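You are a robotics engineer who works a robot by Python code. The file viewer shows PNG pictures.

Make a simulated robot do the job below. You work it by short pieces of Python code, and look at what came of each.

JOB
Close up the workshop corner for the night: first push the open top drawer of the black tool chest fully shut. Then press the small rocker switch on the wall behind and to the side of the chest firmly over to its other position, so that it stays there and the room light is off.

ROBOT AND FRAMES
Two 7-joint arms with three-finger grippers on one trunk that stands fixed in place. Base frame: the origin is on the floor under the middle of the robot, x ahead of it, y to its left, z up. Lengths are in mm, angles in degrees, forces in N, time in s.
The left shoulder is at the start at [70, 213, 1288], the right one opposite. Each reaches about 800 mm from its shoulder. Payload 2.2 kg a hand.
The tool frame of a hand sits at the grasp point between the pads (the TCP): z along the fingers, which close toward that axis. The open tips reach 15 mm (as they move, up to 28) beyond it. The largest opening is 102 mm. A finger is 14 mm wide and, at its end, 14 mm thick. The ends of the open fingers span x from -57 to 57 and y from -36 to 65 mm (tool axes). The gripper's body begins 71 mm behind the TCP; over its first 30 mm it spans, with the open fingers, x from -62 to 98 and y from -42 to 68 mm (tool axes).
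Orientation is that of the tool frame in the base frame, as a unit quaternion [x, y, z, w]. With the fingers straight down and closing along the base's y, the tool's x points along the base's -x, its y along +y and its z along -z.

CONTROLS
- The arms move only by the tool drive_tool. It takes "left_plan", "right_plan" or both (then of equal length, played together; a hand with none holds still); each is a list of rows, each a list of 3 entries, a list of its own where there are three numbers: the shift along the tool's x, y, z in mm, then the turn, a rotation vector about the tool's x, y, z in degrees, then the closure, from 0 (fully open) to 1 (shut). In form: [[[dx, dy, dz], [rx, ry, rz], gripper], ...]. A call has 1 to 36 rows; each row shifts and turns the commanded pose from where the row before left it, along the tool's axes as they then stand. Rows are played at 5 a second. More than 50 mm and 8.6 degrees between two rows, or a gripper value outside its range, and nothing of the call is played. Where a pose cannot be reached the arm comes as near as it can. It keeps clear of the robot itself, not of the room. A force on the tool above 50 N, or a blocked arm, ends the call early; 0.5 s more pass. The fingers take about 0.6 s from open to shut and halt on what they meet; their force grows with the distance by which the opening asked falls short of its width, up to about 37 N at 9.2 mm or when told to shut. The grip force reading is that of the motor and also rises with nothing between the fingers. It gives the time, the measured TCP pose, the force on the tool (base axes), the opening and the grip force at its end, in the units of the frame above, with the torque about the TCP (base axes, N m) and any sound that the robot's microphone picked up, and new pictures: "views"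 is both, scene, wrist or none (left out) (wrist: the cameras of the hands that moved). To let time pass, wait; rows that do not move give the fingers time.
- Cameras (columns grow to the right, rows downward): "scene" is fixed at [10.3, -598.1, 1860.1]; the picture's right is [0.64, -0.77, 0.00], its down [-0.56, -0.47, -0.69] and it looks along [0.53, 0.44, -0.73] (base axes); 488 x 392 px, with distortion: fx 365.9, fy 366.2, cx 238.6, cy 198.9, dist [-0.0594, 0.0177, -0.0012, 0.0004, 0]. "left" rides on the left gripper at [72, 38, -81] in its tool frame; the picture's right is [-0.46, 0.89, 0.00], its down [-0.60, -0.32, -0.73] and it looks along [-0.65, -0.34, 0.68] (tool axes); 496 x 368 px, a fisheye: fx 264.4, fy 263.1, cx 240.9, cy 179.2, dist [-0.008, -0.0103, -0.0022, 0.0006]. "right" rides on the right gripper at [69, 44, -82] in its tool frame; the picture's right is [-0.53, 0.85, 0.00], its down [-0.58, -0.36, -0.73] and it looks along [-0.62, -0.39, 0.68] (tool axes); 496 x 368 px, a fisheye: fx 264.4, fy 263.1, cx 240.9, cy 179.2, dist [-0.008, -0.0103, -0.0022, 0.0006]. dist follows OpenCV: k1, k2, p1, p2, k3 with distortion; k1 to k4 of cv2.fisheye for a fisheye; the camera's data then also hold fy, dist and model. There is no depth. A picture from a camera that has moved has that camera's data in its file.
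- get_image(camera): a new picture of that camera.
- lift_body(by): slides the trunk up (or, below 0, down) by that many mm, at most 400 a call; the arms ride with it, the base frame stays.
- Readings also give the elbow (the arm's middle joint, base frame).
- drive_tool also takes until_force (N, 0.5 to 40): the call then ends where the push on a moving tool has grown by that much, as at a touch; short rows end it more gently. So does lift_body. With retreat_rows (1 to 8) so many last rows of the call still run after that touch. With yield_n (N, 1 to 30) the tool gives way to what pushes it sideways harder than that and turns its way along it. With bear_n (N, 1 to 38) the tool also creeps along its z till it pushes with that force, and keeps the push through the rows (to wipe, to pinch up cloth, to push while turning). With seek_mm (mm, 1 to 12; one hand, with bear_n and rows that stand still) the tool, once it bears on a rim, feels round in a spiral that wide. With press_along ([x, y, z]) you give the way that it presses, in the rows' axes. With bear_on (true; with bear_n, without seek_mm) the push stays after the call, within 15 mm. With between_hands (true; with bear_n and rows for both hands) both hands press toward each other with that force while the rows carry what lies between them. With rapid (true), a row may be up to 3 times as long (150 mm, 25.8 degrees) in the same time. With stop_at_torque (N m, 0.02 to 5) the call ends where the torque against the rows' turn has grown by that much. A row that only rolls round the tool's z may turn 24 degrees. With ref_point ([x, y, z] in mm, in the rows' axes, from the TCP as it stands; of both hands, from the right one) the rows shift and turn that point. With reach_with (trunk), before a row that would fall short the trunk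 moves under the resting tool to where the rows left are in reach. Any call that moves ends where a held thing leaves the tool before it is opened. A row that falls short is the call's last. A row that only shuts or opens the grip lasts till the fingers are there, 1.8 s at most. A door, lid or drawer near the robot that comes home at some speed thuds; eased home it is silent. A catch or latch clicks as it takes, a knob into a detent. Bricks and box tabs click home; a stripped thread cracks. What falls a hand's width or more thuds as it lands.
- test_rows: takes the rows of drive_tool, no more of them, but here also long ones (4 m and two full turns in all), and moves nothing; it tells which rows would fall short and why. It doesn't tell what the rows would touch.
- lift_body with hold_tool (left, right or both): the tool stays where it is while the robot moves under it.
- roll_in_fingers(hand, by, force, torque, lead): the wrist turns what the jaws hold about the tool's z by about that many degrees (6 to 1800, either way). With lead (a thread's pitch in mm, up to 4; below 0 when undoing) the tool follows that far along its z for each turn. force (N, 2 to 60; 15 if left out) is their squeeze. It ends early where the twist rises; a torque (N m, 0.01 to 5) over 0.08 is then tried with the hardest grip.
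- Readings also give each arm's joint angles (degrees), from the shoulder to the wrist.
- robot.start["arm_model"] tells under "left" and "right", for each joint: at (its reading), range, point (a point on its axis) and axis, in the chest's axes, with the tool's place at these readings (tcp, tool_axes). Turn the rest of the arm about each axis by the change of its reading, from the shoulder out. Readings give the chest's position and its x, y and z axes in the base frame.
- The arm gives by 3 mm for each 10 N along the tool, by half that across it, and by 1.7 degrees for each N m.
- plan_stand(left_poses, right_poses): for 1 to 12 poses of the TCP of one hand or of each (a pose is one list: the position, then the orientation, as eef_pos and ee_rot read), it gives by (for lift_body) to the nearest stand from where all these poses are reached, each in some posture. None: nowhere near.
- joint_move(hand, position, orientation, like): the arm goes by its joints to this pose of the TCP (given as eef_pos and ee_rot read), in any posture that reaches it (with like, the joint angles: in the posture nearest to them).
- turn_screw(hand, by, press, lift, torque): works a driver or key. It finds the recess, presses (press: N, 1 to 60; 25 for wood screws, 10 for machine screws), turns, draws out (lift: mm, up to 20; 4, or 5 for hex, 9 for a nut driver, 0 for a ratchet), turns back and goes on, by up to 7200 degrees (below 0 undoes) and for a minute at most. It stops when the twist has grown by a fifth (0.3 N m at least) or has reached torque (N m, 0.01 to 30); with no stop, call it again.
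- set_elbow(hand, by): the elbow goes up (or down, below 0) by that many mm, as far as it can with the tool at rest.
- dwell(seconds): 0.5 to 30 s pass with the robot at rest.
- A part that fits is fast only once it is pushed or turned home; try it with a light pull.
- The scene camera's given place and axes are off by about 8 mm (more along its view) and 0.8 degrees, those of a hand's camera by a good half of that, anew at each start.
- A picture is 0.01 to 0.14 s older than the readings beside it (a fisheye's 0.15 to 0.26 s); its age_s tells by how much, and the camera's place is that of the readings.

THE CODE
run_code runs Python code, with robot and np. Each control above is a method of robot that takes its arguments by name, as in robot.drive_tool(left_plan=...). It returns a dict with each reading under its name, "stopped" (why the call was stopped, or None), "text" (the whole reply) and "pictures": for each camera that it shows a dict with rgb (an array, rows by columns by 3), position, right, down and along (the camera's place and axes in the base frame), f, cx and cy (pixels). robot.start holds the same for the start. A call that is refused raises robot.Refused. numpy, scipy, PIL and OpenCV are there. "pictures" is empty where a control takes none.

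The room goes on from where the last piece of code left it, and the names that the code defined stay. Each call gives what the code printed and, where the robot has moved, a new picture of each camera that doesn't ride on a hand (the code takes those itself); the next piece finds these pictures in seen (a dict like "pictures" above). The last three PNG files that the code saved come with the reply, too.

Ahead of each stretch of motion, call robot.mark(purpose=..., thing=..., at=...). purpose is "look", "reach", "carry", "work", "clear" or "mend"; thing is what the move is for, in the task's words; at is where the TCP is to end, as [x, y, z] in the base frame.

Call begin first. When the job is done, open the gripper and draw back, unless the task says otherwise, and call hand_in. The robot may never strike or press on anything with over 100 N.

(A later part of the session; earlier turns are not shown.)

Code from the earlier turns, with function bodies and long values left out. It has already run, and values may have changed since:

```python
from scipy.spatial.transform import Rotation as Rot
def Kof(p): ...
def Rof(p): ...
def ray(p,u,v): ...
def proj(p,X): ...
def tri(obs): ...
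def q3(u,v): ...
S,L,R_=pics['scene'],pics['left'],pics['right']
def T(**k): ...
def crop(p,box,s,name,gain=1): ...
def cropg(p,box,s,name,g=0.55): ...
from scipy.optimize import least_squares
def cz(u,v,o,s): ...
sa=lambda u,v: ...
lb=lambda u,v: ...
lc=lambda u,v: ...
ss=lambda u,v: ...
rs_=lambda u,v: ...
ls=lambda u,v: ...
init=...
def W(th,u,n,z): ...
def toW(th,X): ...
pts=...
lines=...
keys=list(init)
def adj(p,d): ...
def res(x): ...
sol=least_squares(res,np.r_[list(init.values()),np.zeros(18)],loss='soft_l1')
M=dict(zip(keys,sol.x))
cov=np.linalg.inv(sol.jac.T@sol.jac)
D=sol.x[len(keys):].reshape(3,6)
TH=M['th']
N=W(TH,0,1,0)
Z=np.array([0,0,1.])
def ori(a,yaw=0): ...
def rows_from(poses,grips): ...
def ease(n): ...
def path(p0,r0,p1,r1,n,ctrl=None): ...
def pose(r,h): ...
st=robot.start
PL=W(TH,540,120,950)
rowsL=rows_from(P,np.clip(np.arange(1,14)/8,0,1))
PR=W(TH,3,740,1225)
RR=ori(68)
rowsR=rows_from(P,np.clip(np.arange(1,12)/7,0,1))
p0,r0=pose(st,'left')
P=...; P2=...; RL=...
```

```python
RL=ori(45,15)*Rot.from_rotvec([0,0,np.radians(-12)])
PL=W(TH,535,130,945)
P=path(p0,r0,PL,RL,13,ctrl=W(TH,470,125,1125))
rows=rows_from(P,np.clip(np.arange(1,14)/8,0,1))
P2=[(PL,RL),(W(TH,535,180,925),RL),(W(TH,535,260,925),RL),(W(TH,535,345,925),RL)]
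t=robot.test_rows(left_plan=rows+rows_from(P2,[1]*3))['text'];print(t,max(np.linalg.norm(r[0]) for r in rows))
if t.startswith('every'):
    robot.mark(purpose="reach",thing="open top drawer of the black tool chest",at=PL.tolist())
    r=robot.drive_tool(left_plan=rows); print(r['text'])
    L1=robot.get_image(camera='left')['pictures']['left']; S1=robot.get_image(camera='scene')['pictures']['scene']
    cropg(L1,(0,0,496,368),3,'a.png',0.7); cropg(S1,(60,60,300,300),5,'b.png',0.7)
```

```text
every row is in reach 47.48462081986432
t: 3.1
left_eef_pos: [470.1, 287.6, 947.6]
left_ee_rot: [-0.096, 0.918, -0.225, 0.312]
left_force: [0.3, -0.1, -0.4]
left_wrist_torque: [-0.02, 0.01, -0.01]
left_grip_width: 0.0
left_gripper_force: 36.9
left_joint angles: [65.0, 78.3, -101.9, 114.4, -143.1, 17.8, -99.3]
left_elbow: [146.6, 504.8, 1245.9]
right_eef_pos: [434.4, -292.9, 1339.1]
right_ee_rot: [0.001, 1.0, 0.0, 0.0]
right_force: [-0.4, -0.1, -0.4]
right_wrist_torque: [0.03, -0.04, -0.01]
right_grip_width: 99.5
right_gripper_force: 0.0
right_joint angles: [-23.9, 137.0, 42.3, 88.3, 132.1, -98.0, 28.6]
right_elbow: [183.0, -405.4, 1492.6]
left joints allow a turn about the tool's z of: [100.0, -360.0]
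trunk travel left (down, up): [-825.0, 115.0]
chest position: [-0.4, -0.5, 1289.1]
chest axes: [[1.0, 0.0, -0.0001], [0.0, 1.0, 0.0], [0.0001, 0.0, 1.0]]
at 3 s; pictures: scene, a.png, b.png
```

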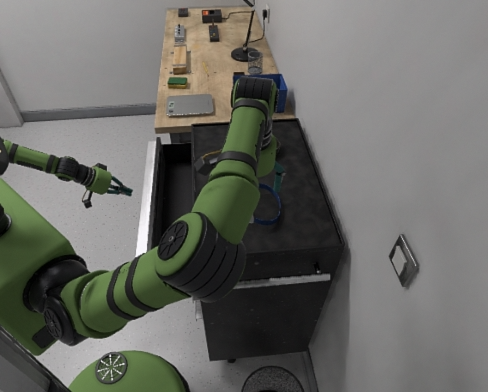

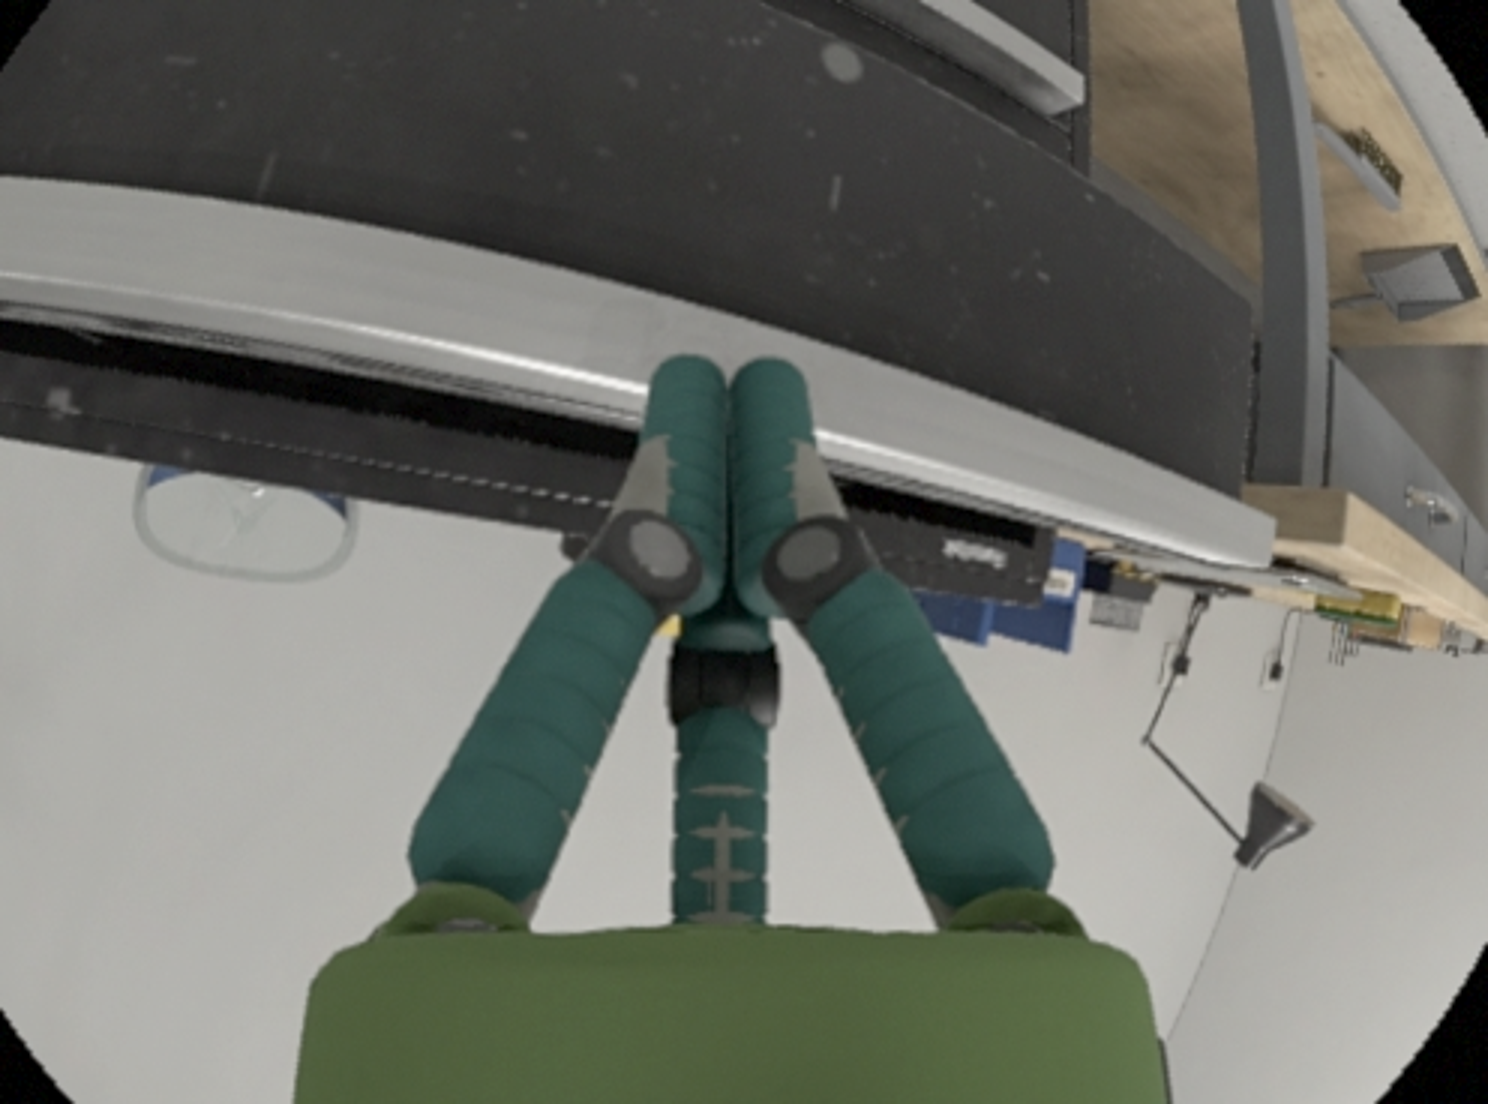

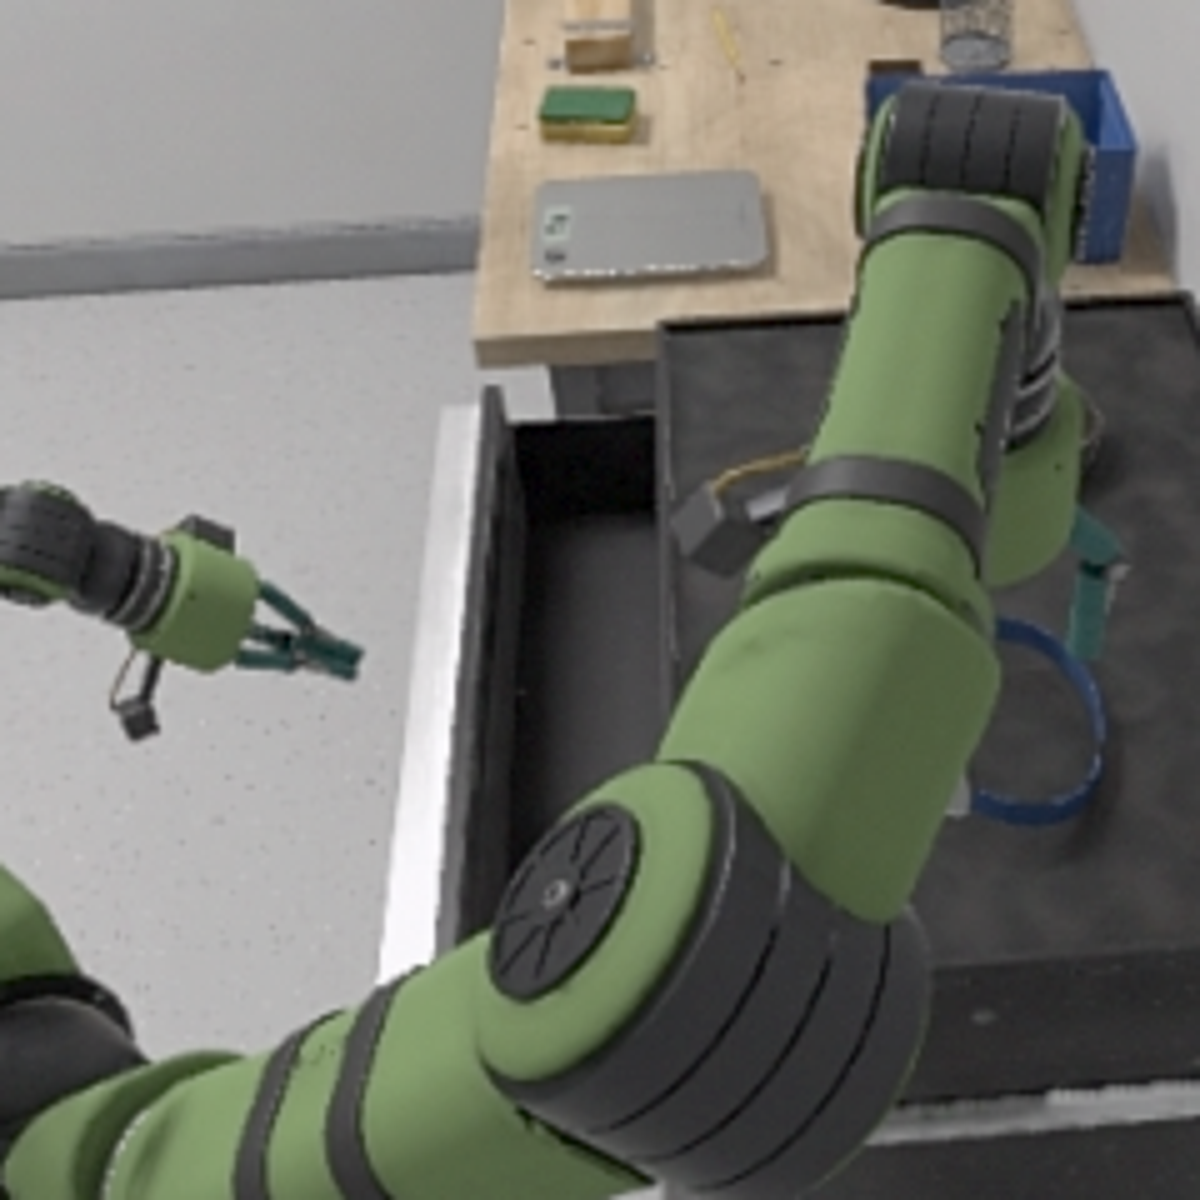

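```python
def onN(p,uv,n):
    o,d=ray(p,*uv);o=toW(TH,o);d=toW(TH,d);return (o+d*(n-o[1])/d[1]).round(1)
L1a=adj(L1,np.zeros(6))
print('cam',toW(TH,L1['position']),'tcp',toW(TH,r['left_eef_pos']))
for nm,uvs,n in [('top',[(5,275),(300,318),(600,382),(850,440),(1270,566)],192),('bot',[(5,176),(300,210),(600,280),(900,365),(1275,520)],192),
 ('front bottom',[(770,2),(1090,178),(1250,300)],224),('chest top',[(5,437),(550,530),(1040,604)],374),('opening top',[(5,352),(600,456),(1030,545)],374),('2nd handle',[(1085,78),(1083,102)],342)]:
    print(nm,[onN(L1,q3(*uv),n).tolist() for uv in uvs])
print(tri([(L1,*q3(1270,566)),(adj(S,D[0]),*sa(198,290)),(L,*lc(962,600))]))
pt,rt=pose(r,'left')
for z in (15,20,25,28): print(z,proj(L1,pt+rt.apply([7,4,z]))*3, proj(L1,pt+rt.apply([0,11,z]))*3)
```

```text
cam [488.00720647  24.31082952 948.9       ] tcp [535.94623282 128.33318169 947.6       ]
top [[389.3, 192.0, 921.9], [464.6, 192.0, 922.1], [531.4, 192.0, 923.2], [597.5, 192.0, 922.8], [845.1, 192.0, 924.2]]
bot [[379.8, 192.0, 899.3], [458.3, 192.0, 899.3], [526.7, 192.0, 900.6], [609.4, 192.0, 899.7], [843.6, 192.0, 902.7]]
front bottom [[565.9, 224.0, 781.5], [717.5, 224.0, 782.9], [859.8, 224.0, 784.2]]
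chest top [[302.5, 374.0, 964.0], [567.9, 374.0, 965.7], [886.3, 374.0, 965.6]]
opening top [[293.5, 374.0, 926.9], [585.0, 374.0, 928.7], [866.4, 374.0, 929.3]]
2nd handle [[847.1, 342.0, 604.1], [844.8, 342.0, 626.8]]
(array([732.8, 459.8, 924.9]), [np.float64(0.8), np.float64(2.2), np.float64(2.6)])
15 [720.96025915 404.29998046] [782.38614585 419.62105681]
20 [721.05122533 385.19669915] [780.62826319 400.32386311]
25 [721.13730522 367.30264866] [778.95175362 382.21177953]
28 [721.18672936 357.10729609] [777.98350948 371.87663237]
at 3 s; pictures: none, as the robot has not moved
```

```python
seq=[(138,935),(148,925),(157,920),(164,920),(171,920),(181,920),(194,920),(209,920),(224,920),(239,920),(253,920),(265,920),(274,920),(280,920)]
P=[(PL,RL)]+[(W(TH,535,n,z),RL) for n,z in seq]
robot.mark(purpose="work",thing="open top drawer of the black tool chest",at=W(TH,535,315,920).tolist())
r=robot.drive_tool(left_plan=rows_from(P,[1]*len(seq))); print(r['text']); print(toW(TH,r['left_eef_pos']),toW(TH,r['left_force']))
L2=robot.get_image(camera='left')['pictures']['left']; S2=robot.get_image(camera='scene')['pictures']['scene']
cropg(L2,(0,0,496,368),3,'a.png',0.7); cropg(S2,(60,60,300,300),5,'b.png',0.7)
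```

```text
t: 6.4
left_eef_pos: [577.0, 183.7, 920.2]
left_ee_rot: [-0.097, 0.919, -0.223, 0.311]
left_force: [-3.2, 2.7, -0.7]
left_wrist_torque: [0.02, 0.04, 0.04]
left_grip_width: 0.0
left_gripper_force: 36.6
left_joint angles: [66.8, 50.4, -99.7, 94.8, -143.4, 25.5, -91.6]
left_elbow: [264.7, 425.9, 1203.4]
right_eef_pos: [433.9, -293.0, 1338.7]
right_ee_rot: [0.001, 1.0, 0.0, 0.001]
right_force: [1.7, 0.3, 0.2]
right_wrist_torque: [-0.01, 0.02, 0.01]
right_grip_width: 99.5
right_gripper_force: 0.1
right_joint angles: [-23.9, 137.1, 42.4, 88.1, 132.2, -98.2, 28.5]
right_elbow: [184.0, -406.5, 1494.0]
left joints allow a turn about the tool's z of: [110.0, -360.0]
trunk travel left (down, up): [-825.0, 115.0]
chest position: [-0.3, 1.0, 1288.1]
chest axes: [[1.0, 0.0, 0.0002], [0.0, 1.0, -0.0005], [-0.0002, 0.0005, 1.0]]
[538.26610763 277.38833317 920.2       ] [-0.35911039 -4.17145535 -0.7       ]
at 6 s; pictures: scene, a.png, b.png
```

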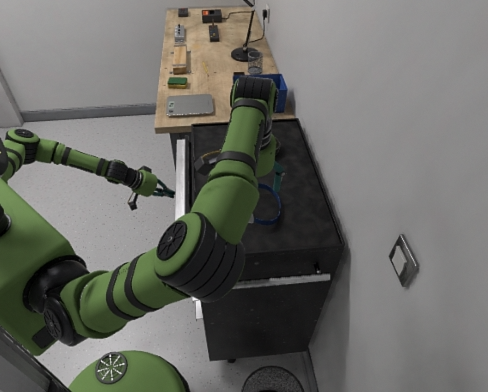

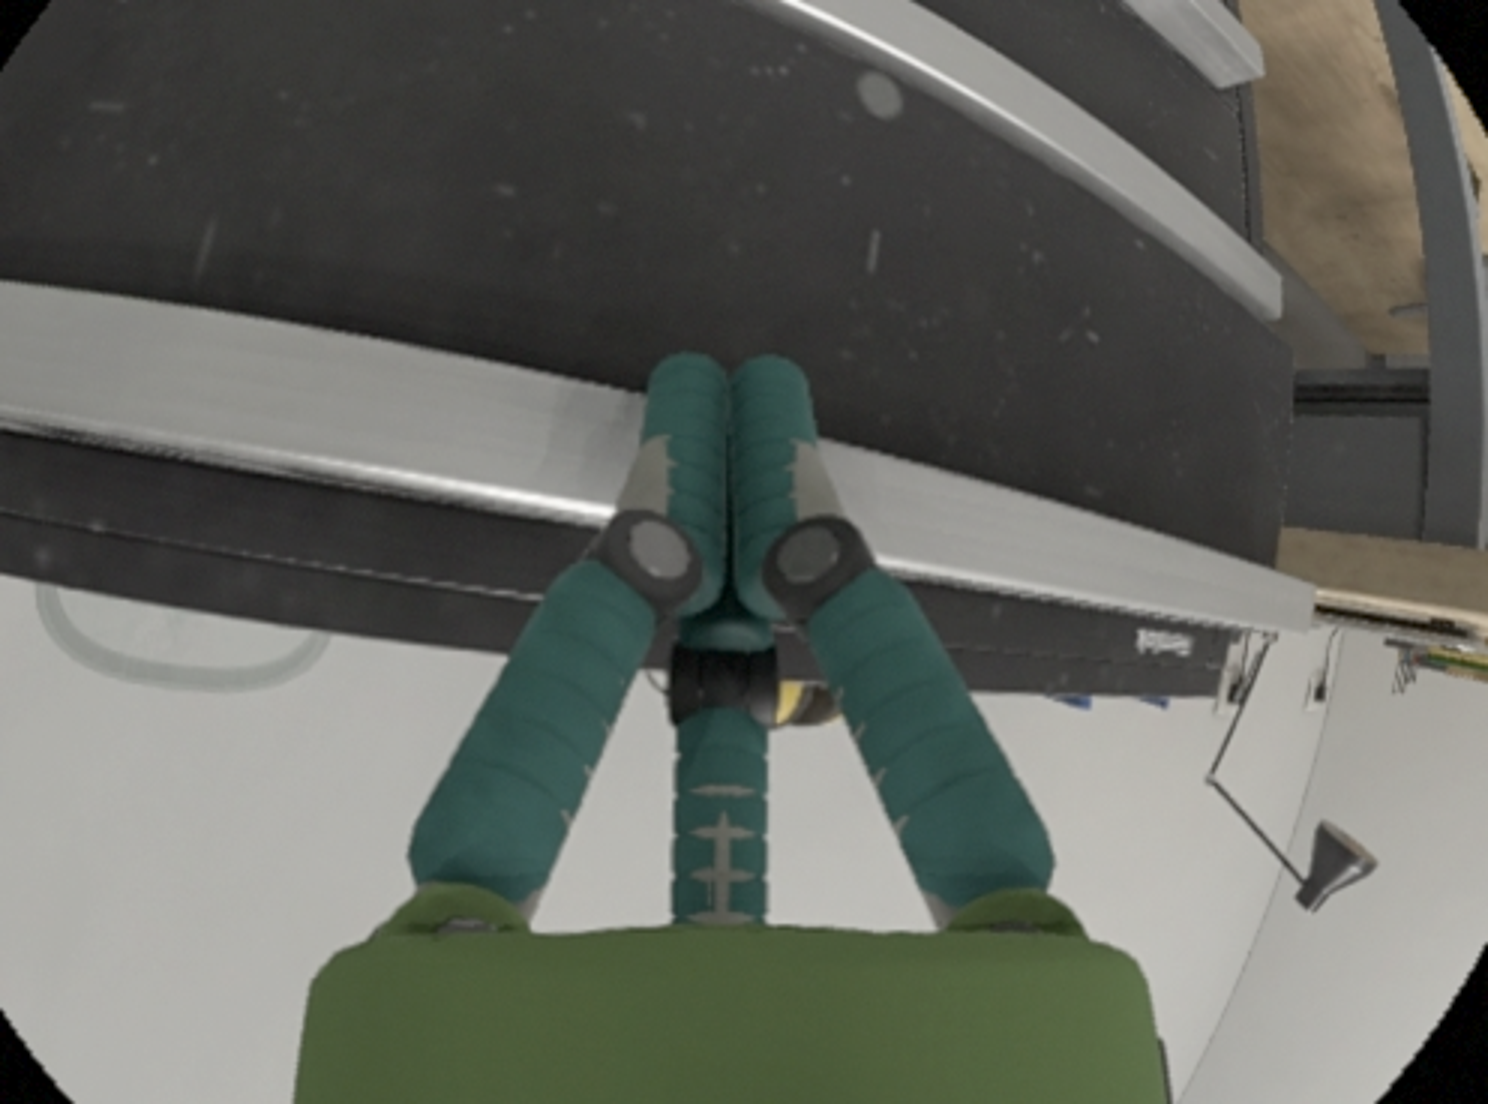

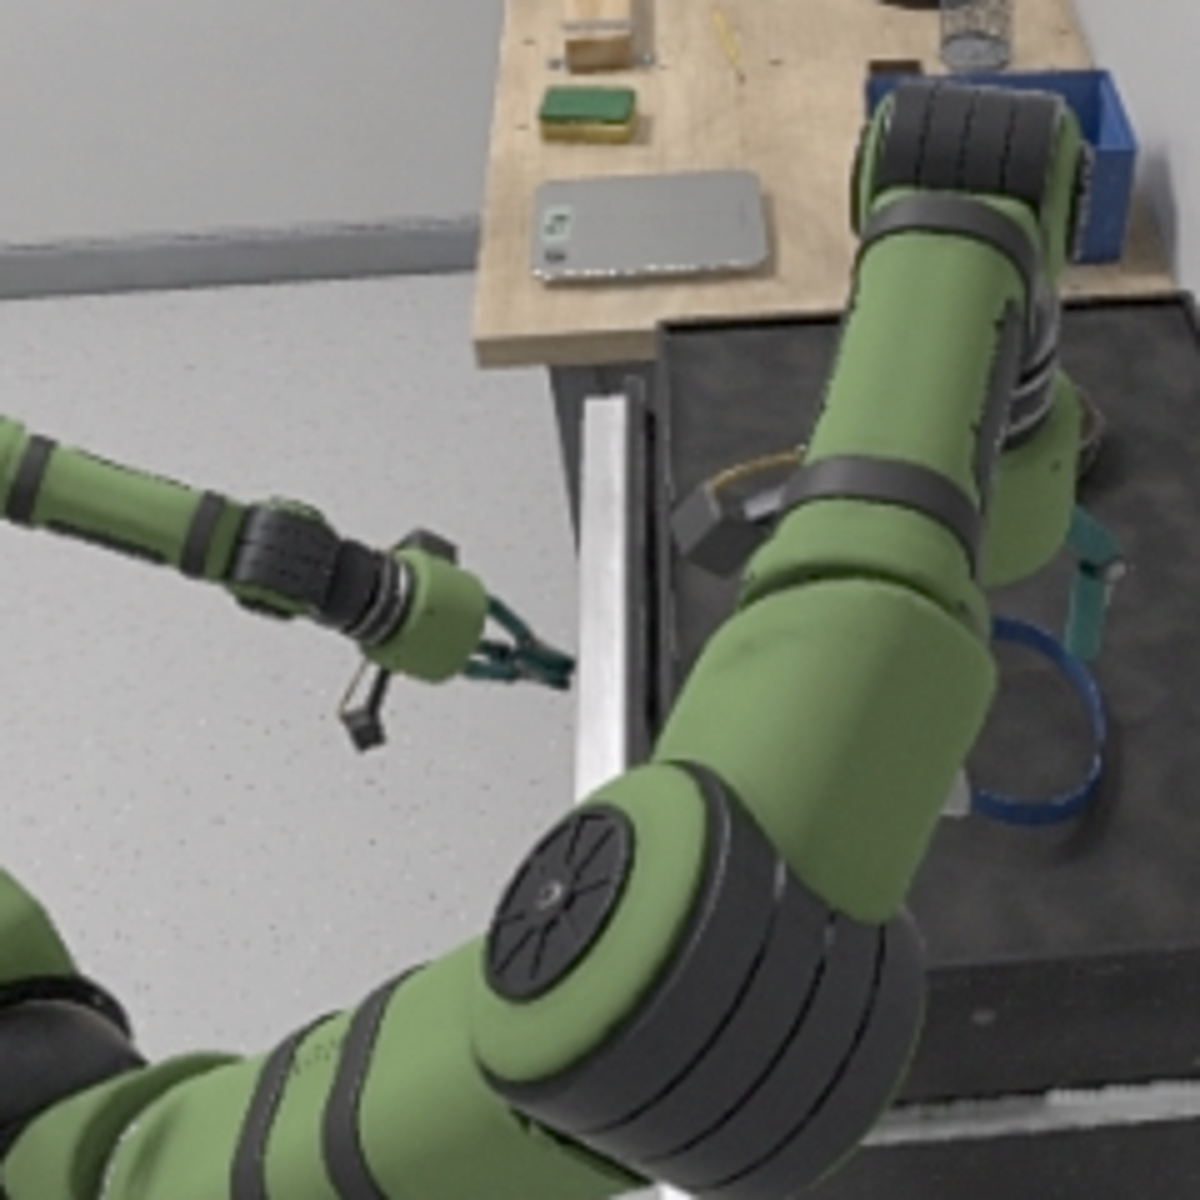

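```python
seq=np.arange(284,333,4)
P=[(W(TH,535,280,920),RL)]+[(W(TH,535,n,920),RL) for n in seq]
r=robot.drive_tool(left_plan=rows_from(P,[1]*len(seq)),until_force=20); print(r['text']); print(toW(TH,r['left_eef_pos']),toW(TH,r['left_force']))
L3=robot.get_image(camera='left')['pictures']['left']; S3=robot.get_image(camera='scene')['pictures']['scene']
cropg(L3,(0,0,496,368),3,'a.png',0.7); cropg(S3,(150,110,230,230),10,'b.png',0.6); cropg(L3,(370,0,480,230),6,'c.png',0.6)
```

```text
t: 9.4
left_eef_pos: [596.9, 159.9, 920.7]
left_ee_rot: [-0.098, 0.92, -0.221, 0.31]
left_force: [-3.7, 3.6, 2.1]
left_wrist_torque: [0.0, 0.02, 0.03]
left_grip_width: 0.0
left_gripper_force: 36.4
left_joint angles: [68.1, 44.7, -100.0, 89.2, -140.0, 25.9, -93.1]
left_elbow: [285.7, 404.6, 1196.7]
right_eef_pos: [432.8, -294.0, 1339.2]
right_ee_rot: [0.001, 1.0, 0.0, 0.001]
right_force: [0.0, -0.1, 0.1]
right_wrist_torque: [0.02, 0.0, -0.06]
right_grip_width: 99.5
right_gripper_force: 0.1
right_joint angles: [-23.9, 137.0, 42.4, 88.1, 132.2, -98.2, 28.5]
right_elbow: [184.0, -406.5, 1494.0]
left joints allow a turn about the tool's z of: [120.0, -350.0]
trunk travel left (down, up): [-826.0, 114.0]
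chest position: [-1.3, 0.7, 1288.5]
chest axes: [[1.0, -0.0001, 0.0015], [0.0001, 1.0, -0.0001], [-0.0015, 0.0001, 1.0]]
heard: click
stopped in row 12 (left hand): the force on the tool changed by as much as was asked; the commanded pose now lies on the row's line, as far along as the tool got
[535.54955545 308.29254557 920.7       ] [-0.07758662 -5.16178073  2.1       ]
at 9 s; pictures: scene, a.png, b.png, c.png
```

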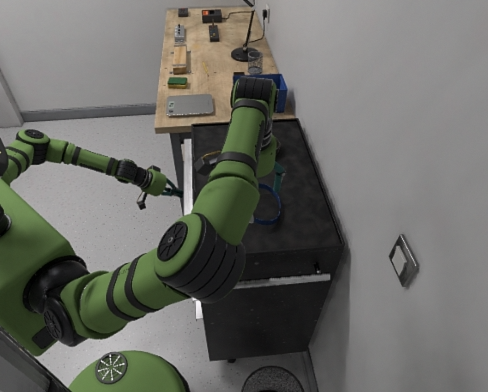

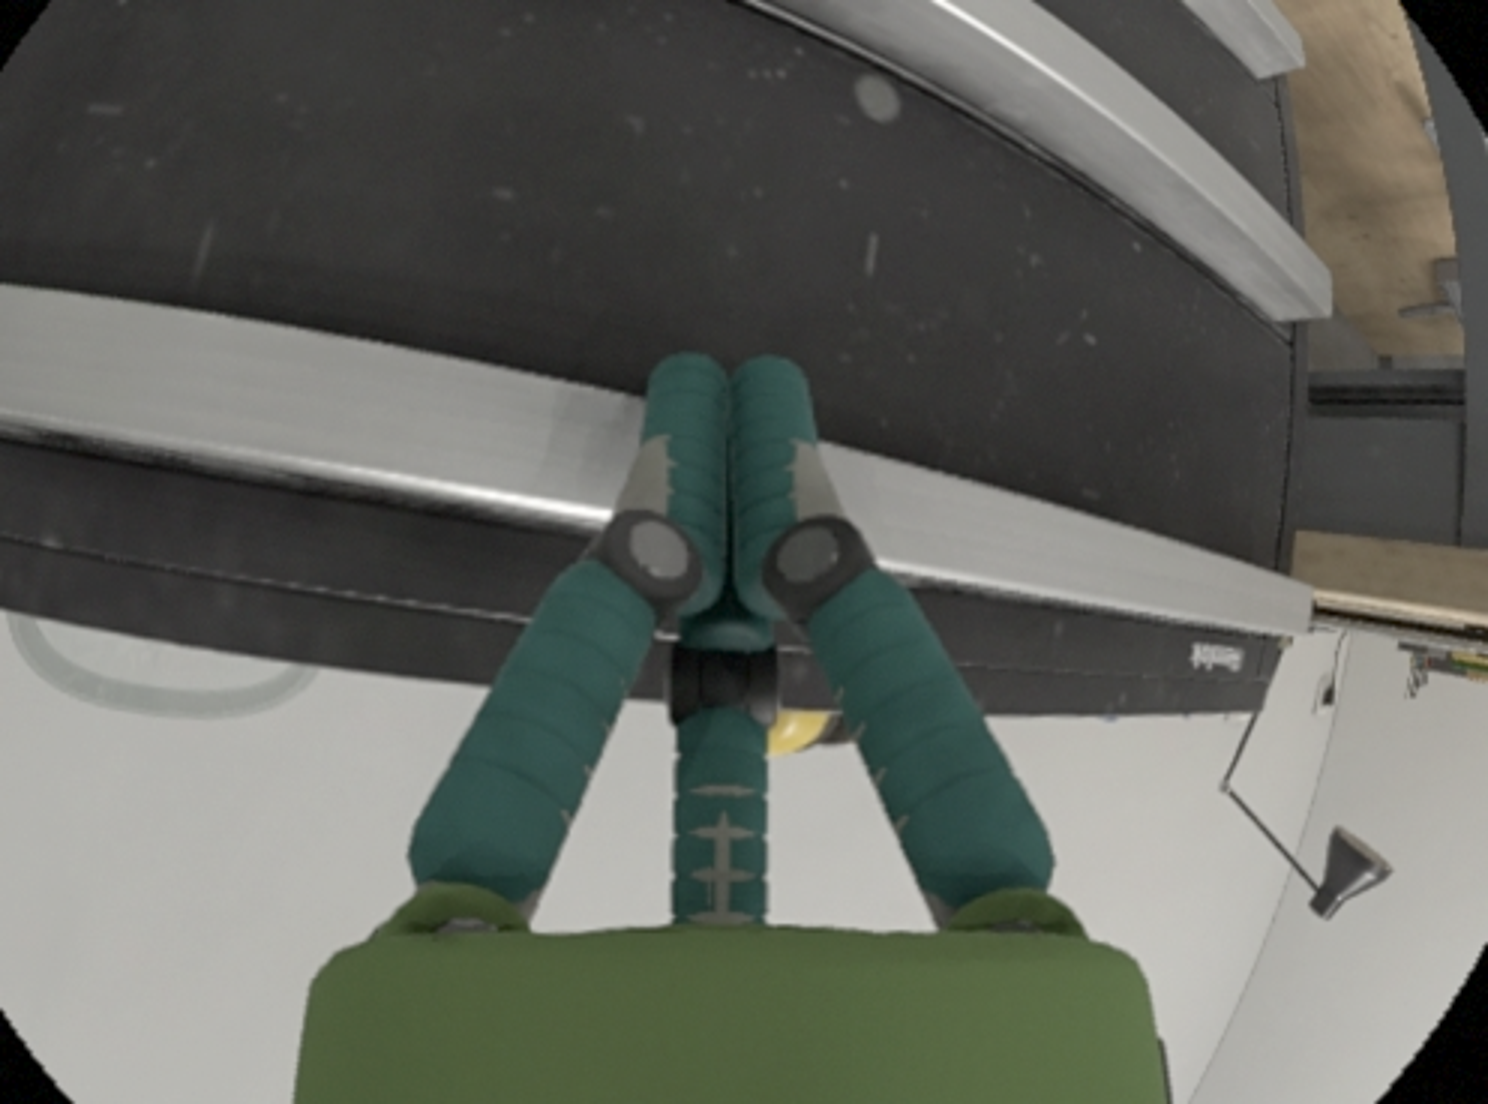

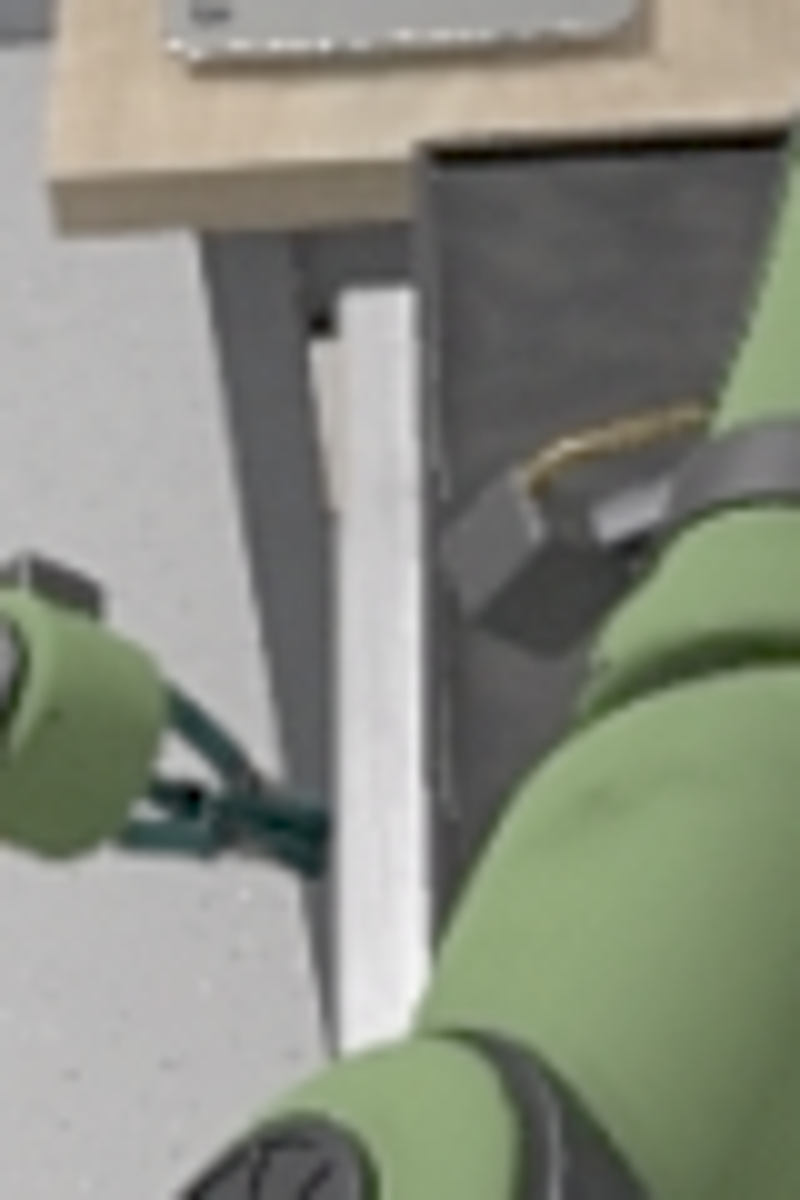

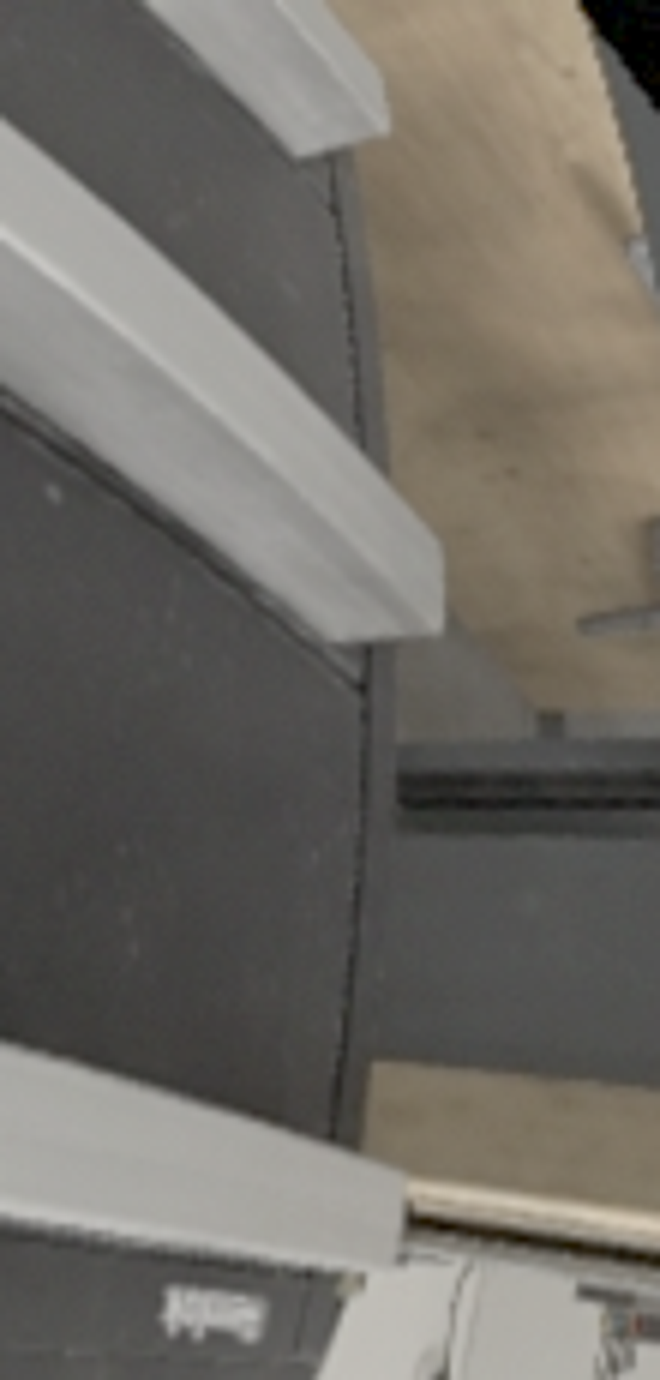

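```python
for uv in [(408,1180),(402,1262),(443,632),(443,548),(388,130)]:
    print(onN(L3,cz(*uv,(370,0),6),337))
pl,rl=pose(r,'left'); pr,rr=pose(r,'right')
n=12
PLc=W(TH,500,190,985)
rowsL=rows_from(path(pl,rl,PLc,RL,n,ctrl=W(TH,530,235,930)),np.clip((8-np.arange(1,n+1))/5,0,1))
RR=ori(68); PR=W(TH,3,760,1222)
rowsR=rows_from(path(pr,rr,PR,RR,n),np.clip(np.arange(1,n+1)/7,0,1))
t=robot.test_rows(left_plan=rowsL,right_plan=rowsR)['text'];print(t)
if t.startswith('every'):
    # left first clears the drawer, then the right reaches
    rowsL=rows_from(path(pl,rl,PLc,RL,6,ctrl=W(TH,530,235,930)),[1,1,.75,.5,.25,0])
    robot.mark(purpose="clear",thing="top drawer of the black tool chest",at=PLc.tolist())
    r=robot.drive_tool(left_plan=rowsL); print(r['text'])
    robot.mark(purpose="reach",thing="small rocker switch on the wall",at=PR.tolist())
    r=robot.drive_tool(right_plan=rowsR); print(r['text']); print(toW(TH,r['right_eef_pos']))
    R1=robot.get_image(camera='right')['pictures']['right']; S4=robot.get_image(camera='scene')['pictures']['scene']; L4=robot.get_image(camera='left')['pictures']['left']
    cropg(R1,(0,0,496,368),3,'a.png',0.7); cropg(S4,(310,190,440,310),9,'b.png',0.7); cropg(L4,(0,0,496,368),2,'c.png',0.7)
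```

```text
[826.3 337.  906.7]
[831.2 337.  923.9]
[825.1 337.  784.9]
[827.  337.  763.4]
[822.5 337.  644.8]
every row is in reach
t: 11.0
left_eef_pos: [488.7, 218.1, 984.6]
left_ee_rot: [-0.095, 0.918, -0.228, 0.31]
left_force: [-0.2, -0.2, -0.9]
left_wrist_torque: [0.0, -0.02, -0.04]
left_grip_width: 99.9
left_gripper_force: 0.0
left_joint angles: [68.3, 70.9, -97.1, 120.7, -143.6, 31.9, -92.3]
left_elbow: [184.1, 487.8, 1238.1]
right_eef_pos: [434.1, -292.8, 1339.1]
right_ee_rot: [0.001, 1.0, 0.0, 0.0]
right_force: [-0.4, 0.6, -0.8]
right_wrist_torque: [-0.04, 0.0, 0.0]
right_grip_width: 99.5
right_gripper_force: 0.0
right_joint angles: [-23.9, 137.1, 42.4, 88.1, 132.2, -98.2, 28.5]
right_elbow: [184.0, -406.5, 1494.0]
left joints allow a turn about the tool's z of: [110.0, -350.0]
trunk travel left (down, up): [-826.0, 114.0]
chest position: [0.6, 0.0, 1287.9]
chest axes: [[1.0, 0.0, -0.0001], [0.0, 1.0, 0.0001], [0.0001, -0.0001, 1.0]]
t: 14.1
left_eef_pos: [488.7, 218.3, 984.4]
left_ee_rot: [-0.095, 0.918, -0.228, 0.309]
left_force: [0.9, -0.2, 0.0]
left_wrist_torque: [0.02, -0.01, -0.01]
left_grip_width: 99.9
left_gripper_force: 0.1
left_joint angles: [68.4, 70.9, -97.2, 120.6, -143.4, 31.9, -92.5]
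left_elbow: [188.6, 486.6, 1239.3]
right_eef_pos: [539.4, -535.2, 1221.8]
right_ee_rot: [0.108, 0.822, -0.341, 0.444]
right_force: [0.0, 0.1, 1.3]
right_wrist_torque: [0.01, -0.03, 0.01]
right_grip_width: 0.0
right_gripper_force: 36.7
right_joint angles: [-26.7, 112.6, 15.1, 110.9, 31.2, -66.4, 71.9]
right_elbow: [149.7, -490.3, 1384.8]
right joints allow a turn about the tool's z of: [110.0, -280.0]
trunk travel left (down, up): [-826.0, 114.0]
chest position: [-0.9, -0.4, 1288.4]
chest axes: [[1.0, 0.0, 0.0001], [0.0, 1.0, -0.0001], [-0.0001, 0.0001, 1.0]]
[   3.98203109  759.85231685 1221.8       ]
at 14 s; pictures: scene, a.png, b.png, c.png
```

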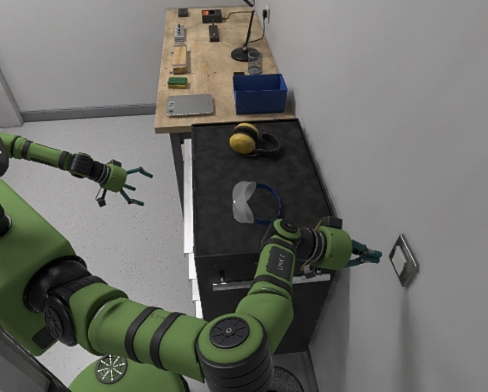

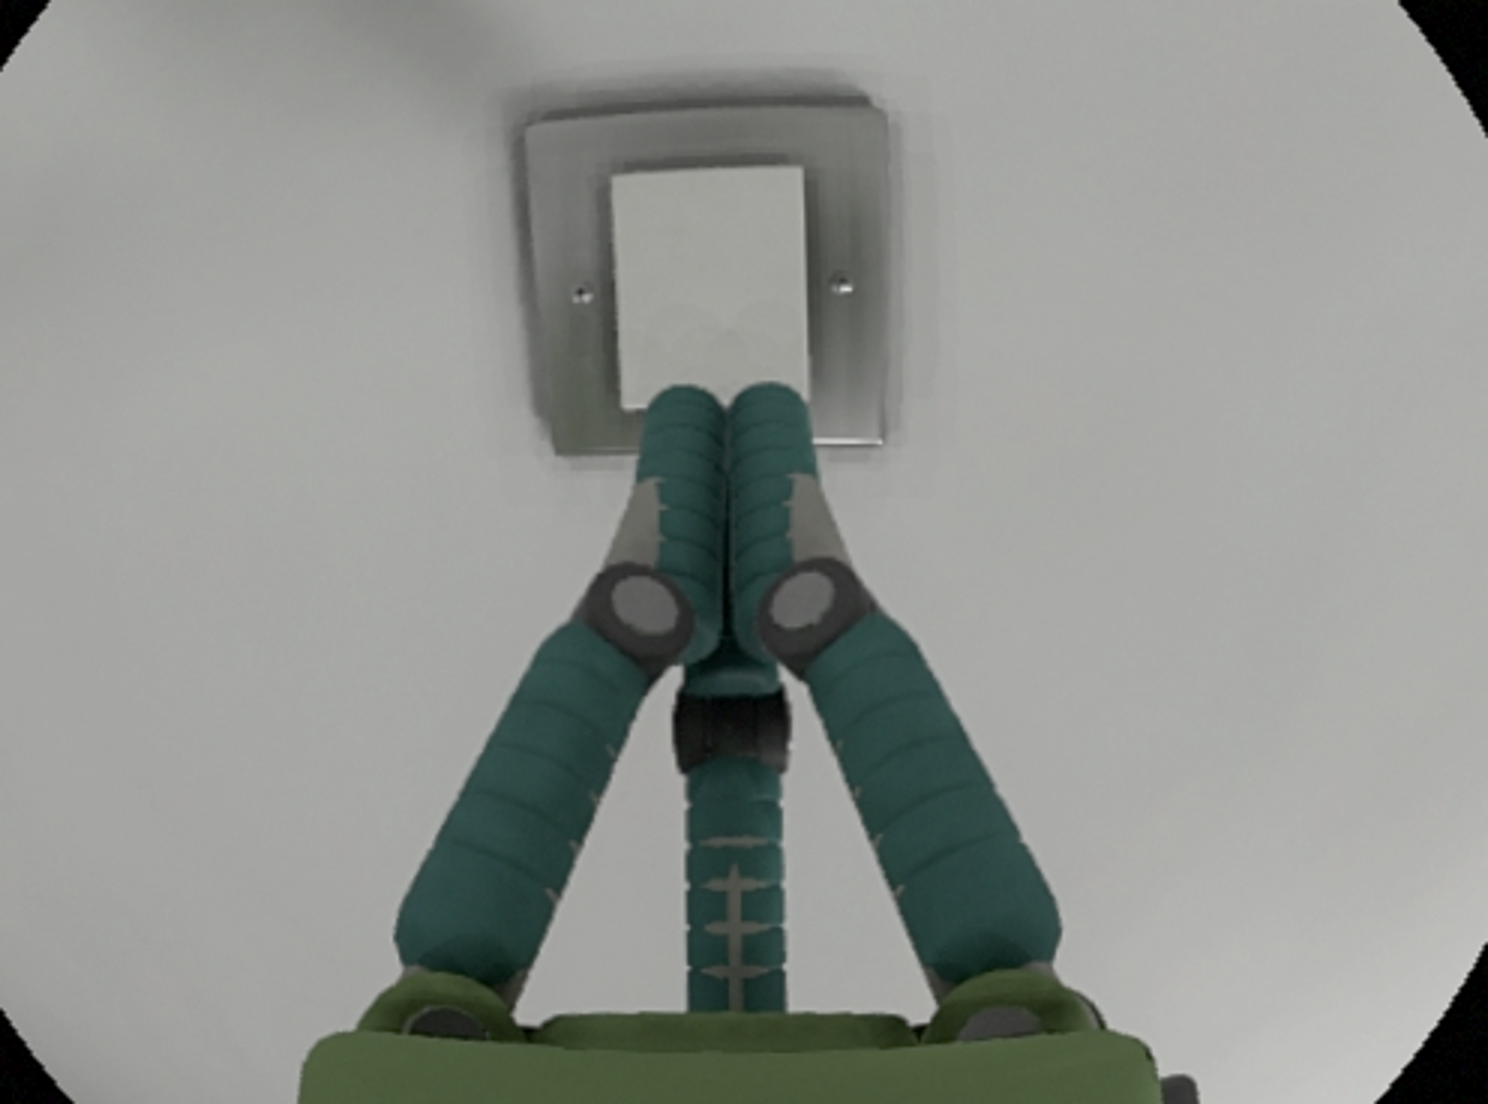

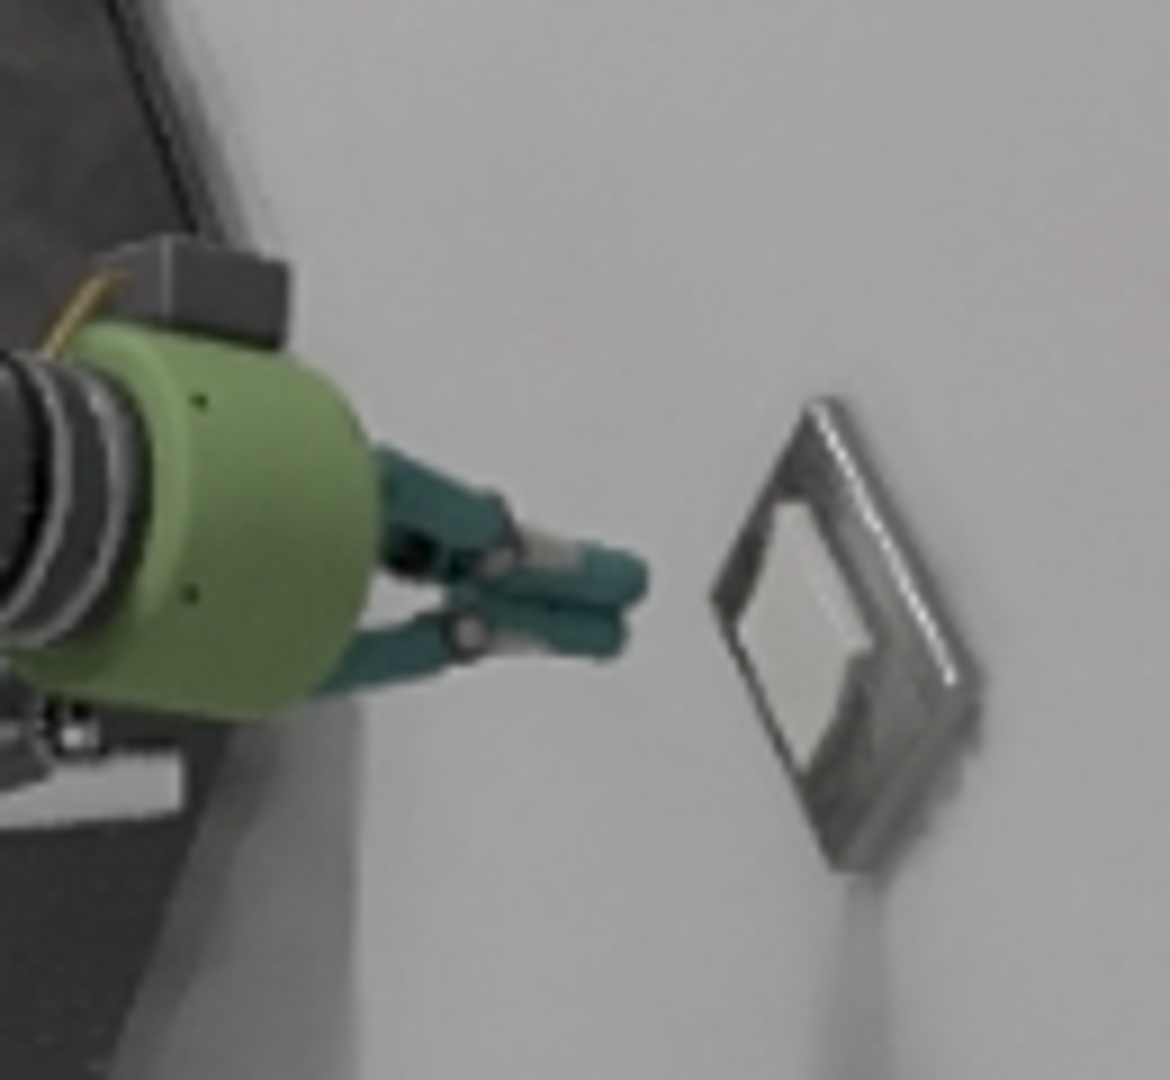

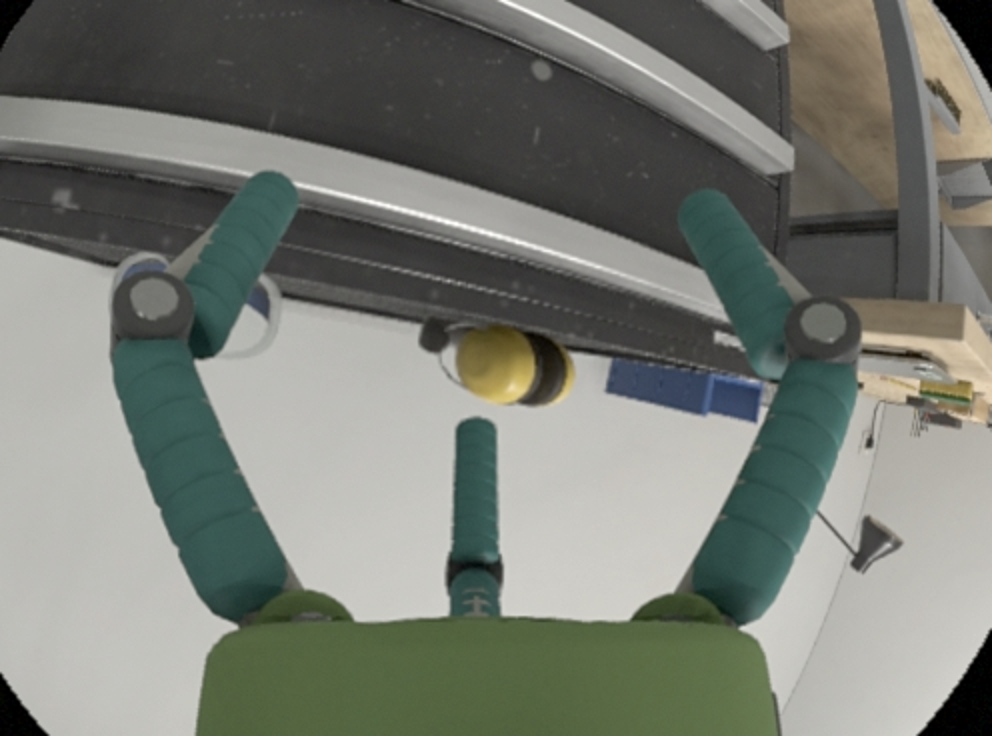

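```python
Sa=adj(S,D[0])
for nm,a,b in [('rocker bot u0',(611,176),(392,243)),('rocker bot u1',(803,165),(715,292)),('rocker top u0',(622,408),(283,585)),
 ('plate bot u0',(527,125),(250,135)),('plate bot u1',(886,108),(875,245)),('plate top u0',(555,453),(118,695)),('plate top u1',(883,442),(782,812))]:
    X,e=tri([(R1,*q3(*a)),(R_,*rs_(*b))]); print(nm,toW(TH,X).round(1),e)
print([onN(R1,q3(*uv),839) for uv in [(582,294),(841,284)]])
print('cam',toW(TH,R1['position']))
pt,rt=pose(r,'right')
for z in (21,28): print(toW(TH,pt+rt.apply([-8,-4.6,z])), toW(TH,pt+rt.apply([0,9,z])))
```

```text
rocker bot u0 [ -17.6  831.9 1171.5] [np.float64(1.8), np.float64(1.8)]
rocker bot u1 [  24.7  834.  1170.3] [np.float64(1.9), np.float64(1.9)]
rocker top u0 [ -18.3  827.4 1224.6] [np.float64(1.3), np.float64(1.3)]
plate bot u0 [ -38.4  833.2 1157.9] [np.float64(0.4), np.float64(0.4)]
plate bot u1 [  44.   839.1 1156.1] [np.float64(1.4), np.float64(1.4)]
plate top u0 [ -37.7  837.6 1238.3] [np.float64(1.3), np.float64(1.3)]
plate top u1 [  44.2  839.5 1238.2] [np.float64(1.7), np.float64(1.7)]
[array([ -29. ,  839. , 1199.3]), array([  31.6,  839. , 1199.1])]
cam [   7.37608575  653.64026296 1177.1       ]
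[   4.03129492  782.77934968 1222.51325936] [  11.79373534  777.63885631 1209.77434862]
[   4.0388164   789.27234735 1219.89774323] [  11.80125681  784.13185398 1207.15883249]
at 14 s; pictures: none, as the robot has not moved
```

```python
seq=[(765,1220.3),(770,1218.6),(775,1217.2),(780,1216.3),(785,1216)]+[(n,1216) for n in np.arange(789,818,3.5)]
P=[(PR,RR)]+[(W(TH,3,n,z),RR) for n,z in seq]
robot.mark(purpose="work",thing="small rocker switch on the wall",at=W(TH,3,804,1216).tolist())
r=robot.drive_tool(right_plan=rows_from(P,[1]*len(seq)),until_force=14); print(r['text']); print(toW(TH,r['right_eef_pos']),toW(TH,r['right_force']))
R2=robot.get_image(camera='right')['pictures']['right']; S5=robot.get_image(camera='scene')['pictures']['scene']
print(S4['rgb'].mean(),S5['rgb'].mean())
cropg(R2,(0,0,496,368),3,'a.png',0.7); cropg(S5,(310,190,440,310),9,'b.png',0.7)
```

```text
t: 17.8
left_eef_pos: [489.5, 219.6, 985.3]
left_ee_rot: [-0.095, 0.918, -0.228, 0.31]
left_force: [-0.3, -0.5, -0.6]
left_wrist_torque: [-0.02, 0.02, -0.01]
left_grip_width: 99.9
left_gripper_force: 0.0
left_joint angles: [68.4, 70.9, -97.1, 120.7, -143.3, 31.9, -92.5]
left_elbow: [185.9, 486.4, 1239.5]
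right_eef_pos: [573.5, -569.1, 1216.4]
right_ee_rot: [0.105, 0.823, -0.339, 0.442]
right_force: [-3.2, 5.0, -0.5]
right_wrist_torque: [0.01, -0.01, 0.02]
right_grip_width: 0.0
right_gripper_force: 37.1
right_joint angles: [-35.4, 116.7, 18.2, 97.8, 33.1, -56.2, 71.7]
right_elbow: [177.5, -479.9, 1390.1]
right joints allow a turn about the tool's z of: [110.0, -280.0]
trunk travel left (down, up): [-826.0, 114.0]
chest position: [-1.6, 1.2, 1287.1]
chest axes: [[1.0, 0.0, 0.0014], [0.0, 1.0, -0.001], [-0.0014, 0.001, 1.0]]
heard: click
stopped in row 14 (right hand): the force on the tool changed by as much as was asked; the commanded pose now lies on the row's line, as far along as the tool got
[   4.18750275  807.93534693 1216.4       ] [ 1.26506735 -5.79996591 -0.5       ]
108.53985272387644 0.2727553111408498
at 18 s; pictures: scene, a.png, b.png
```

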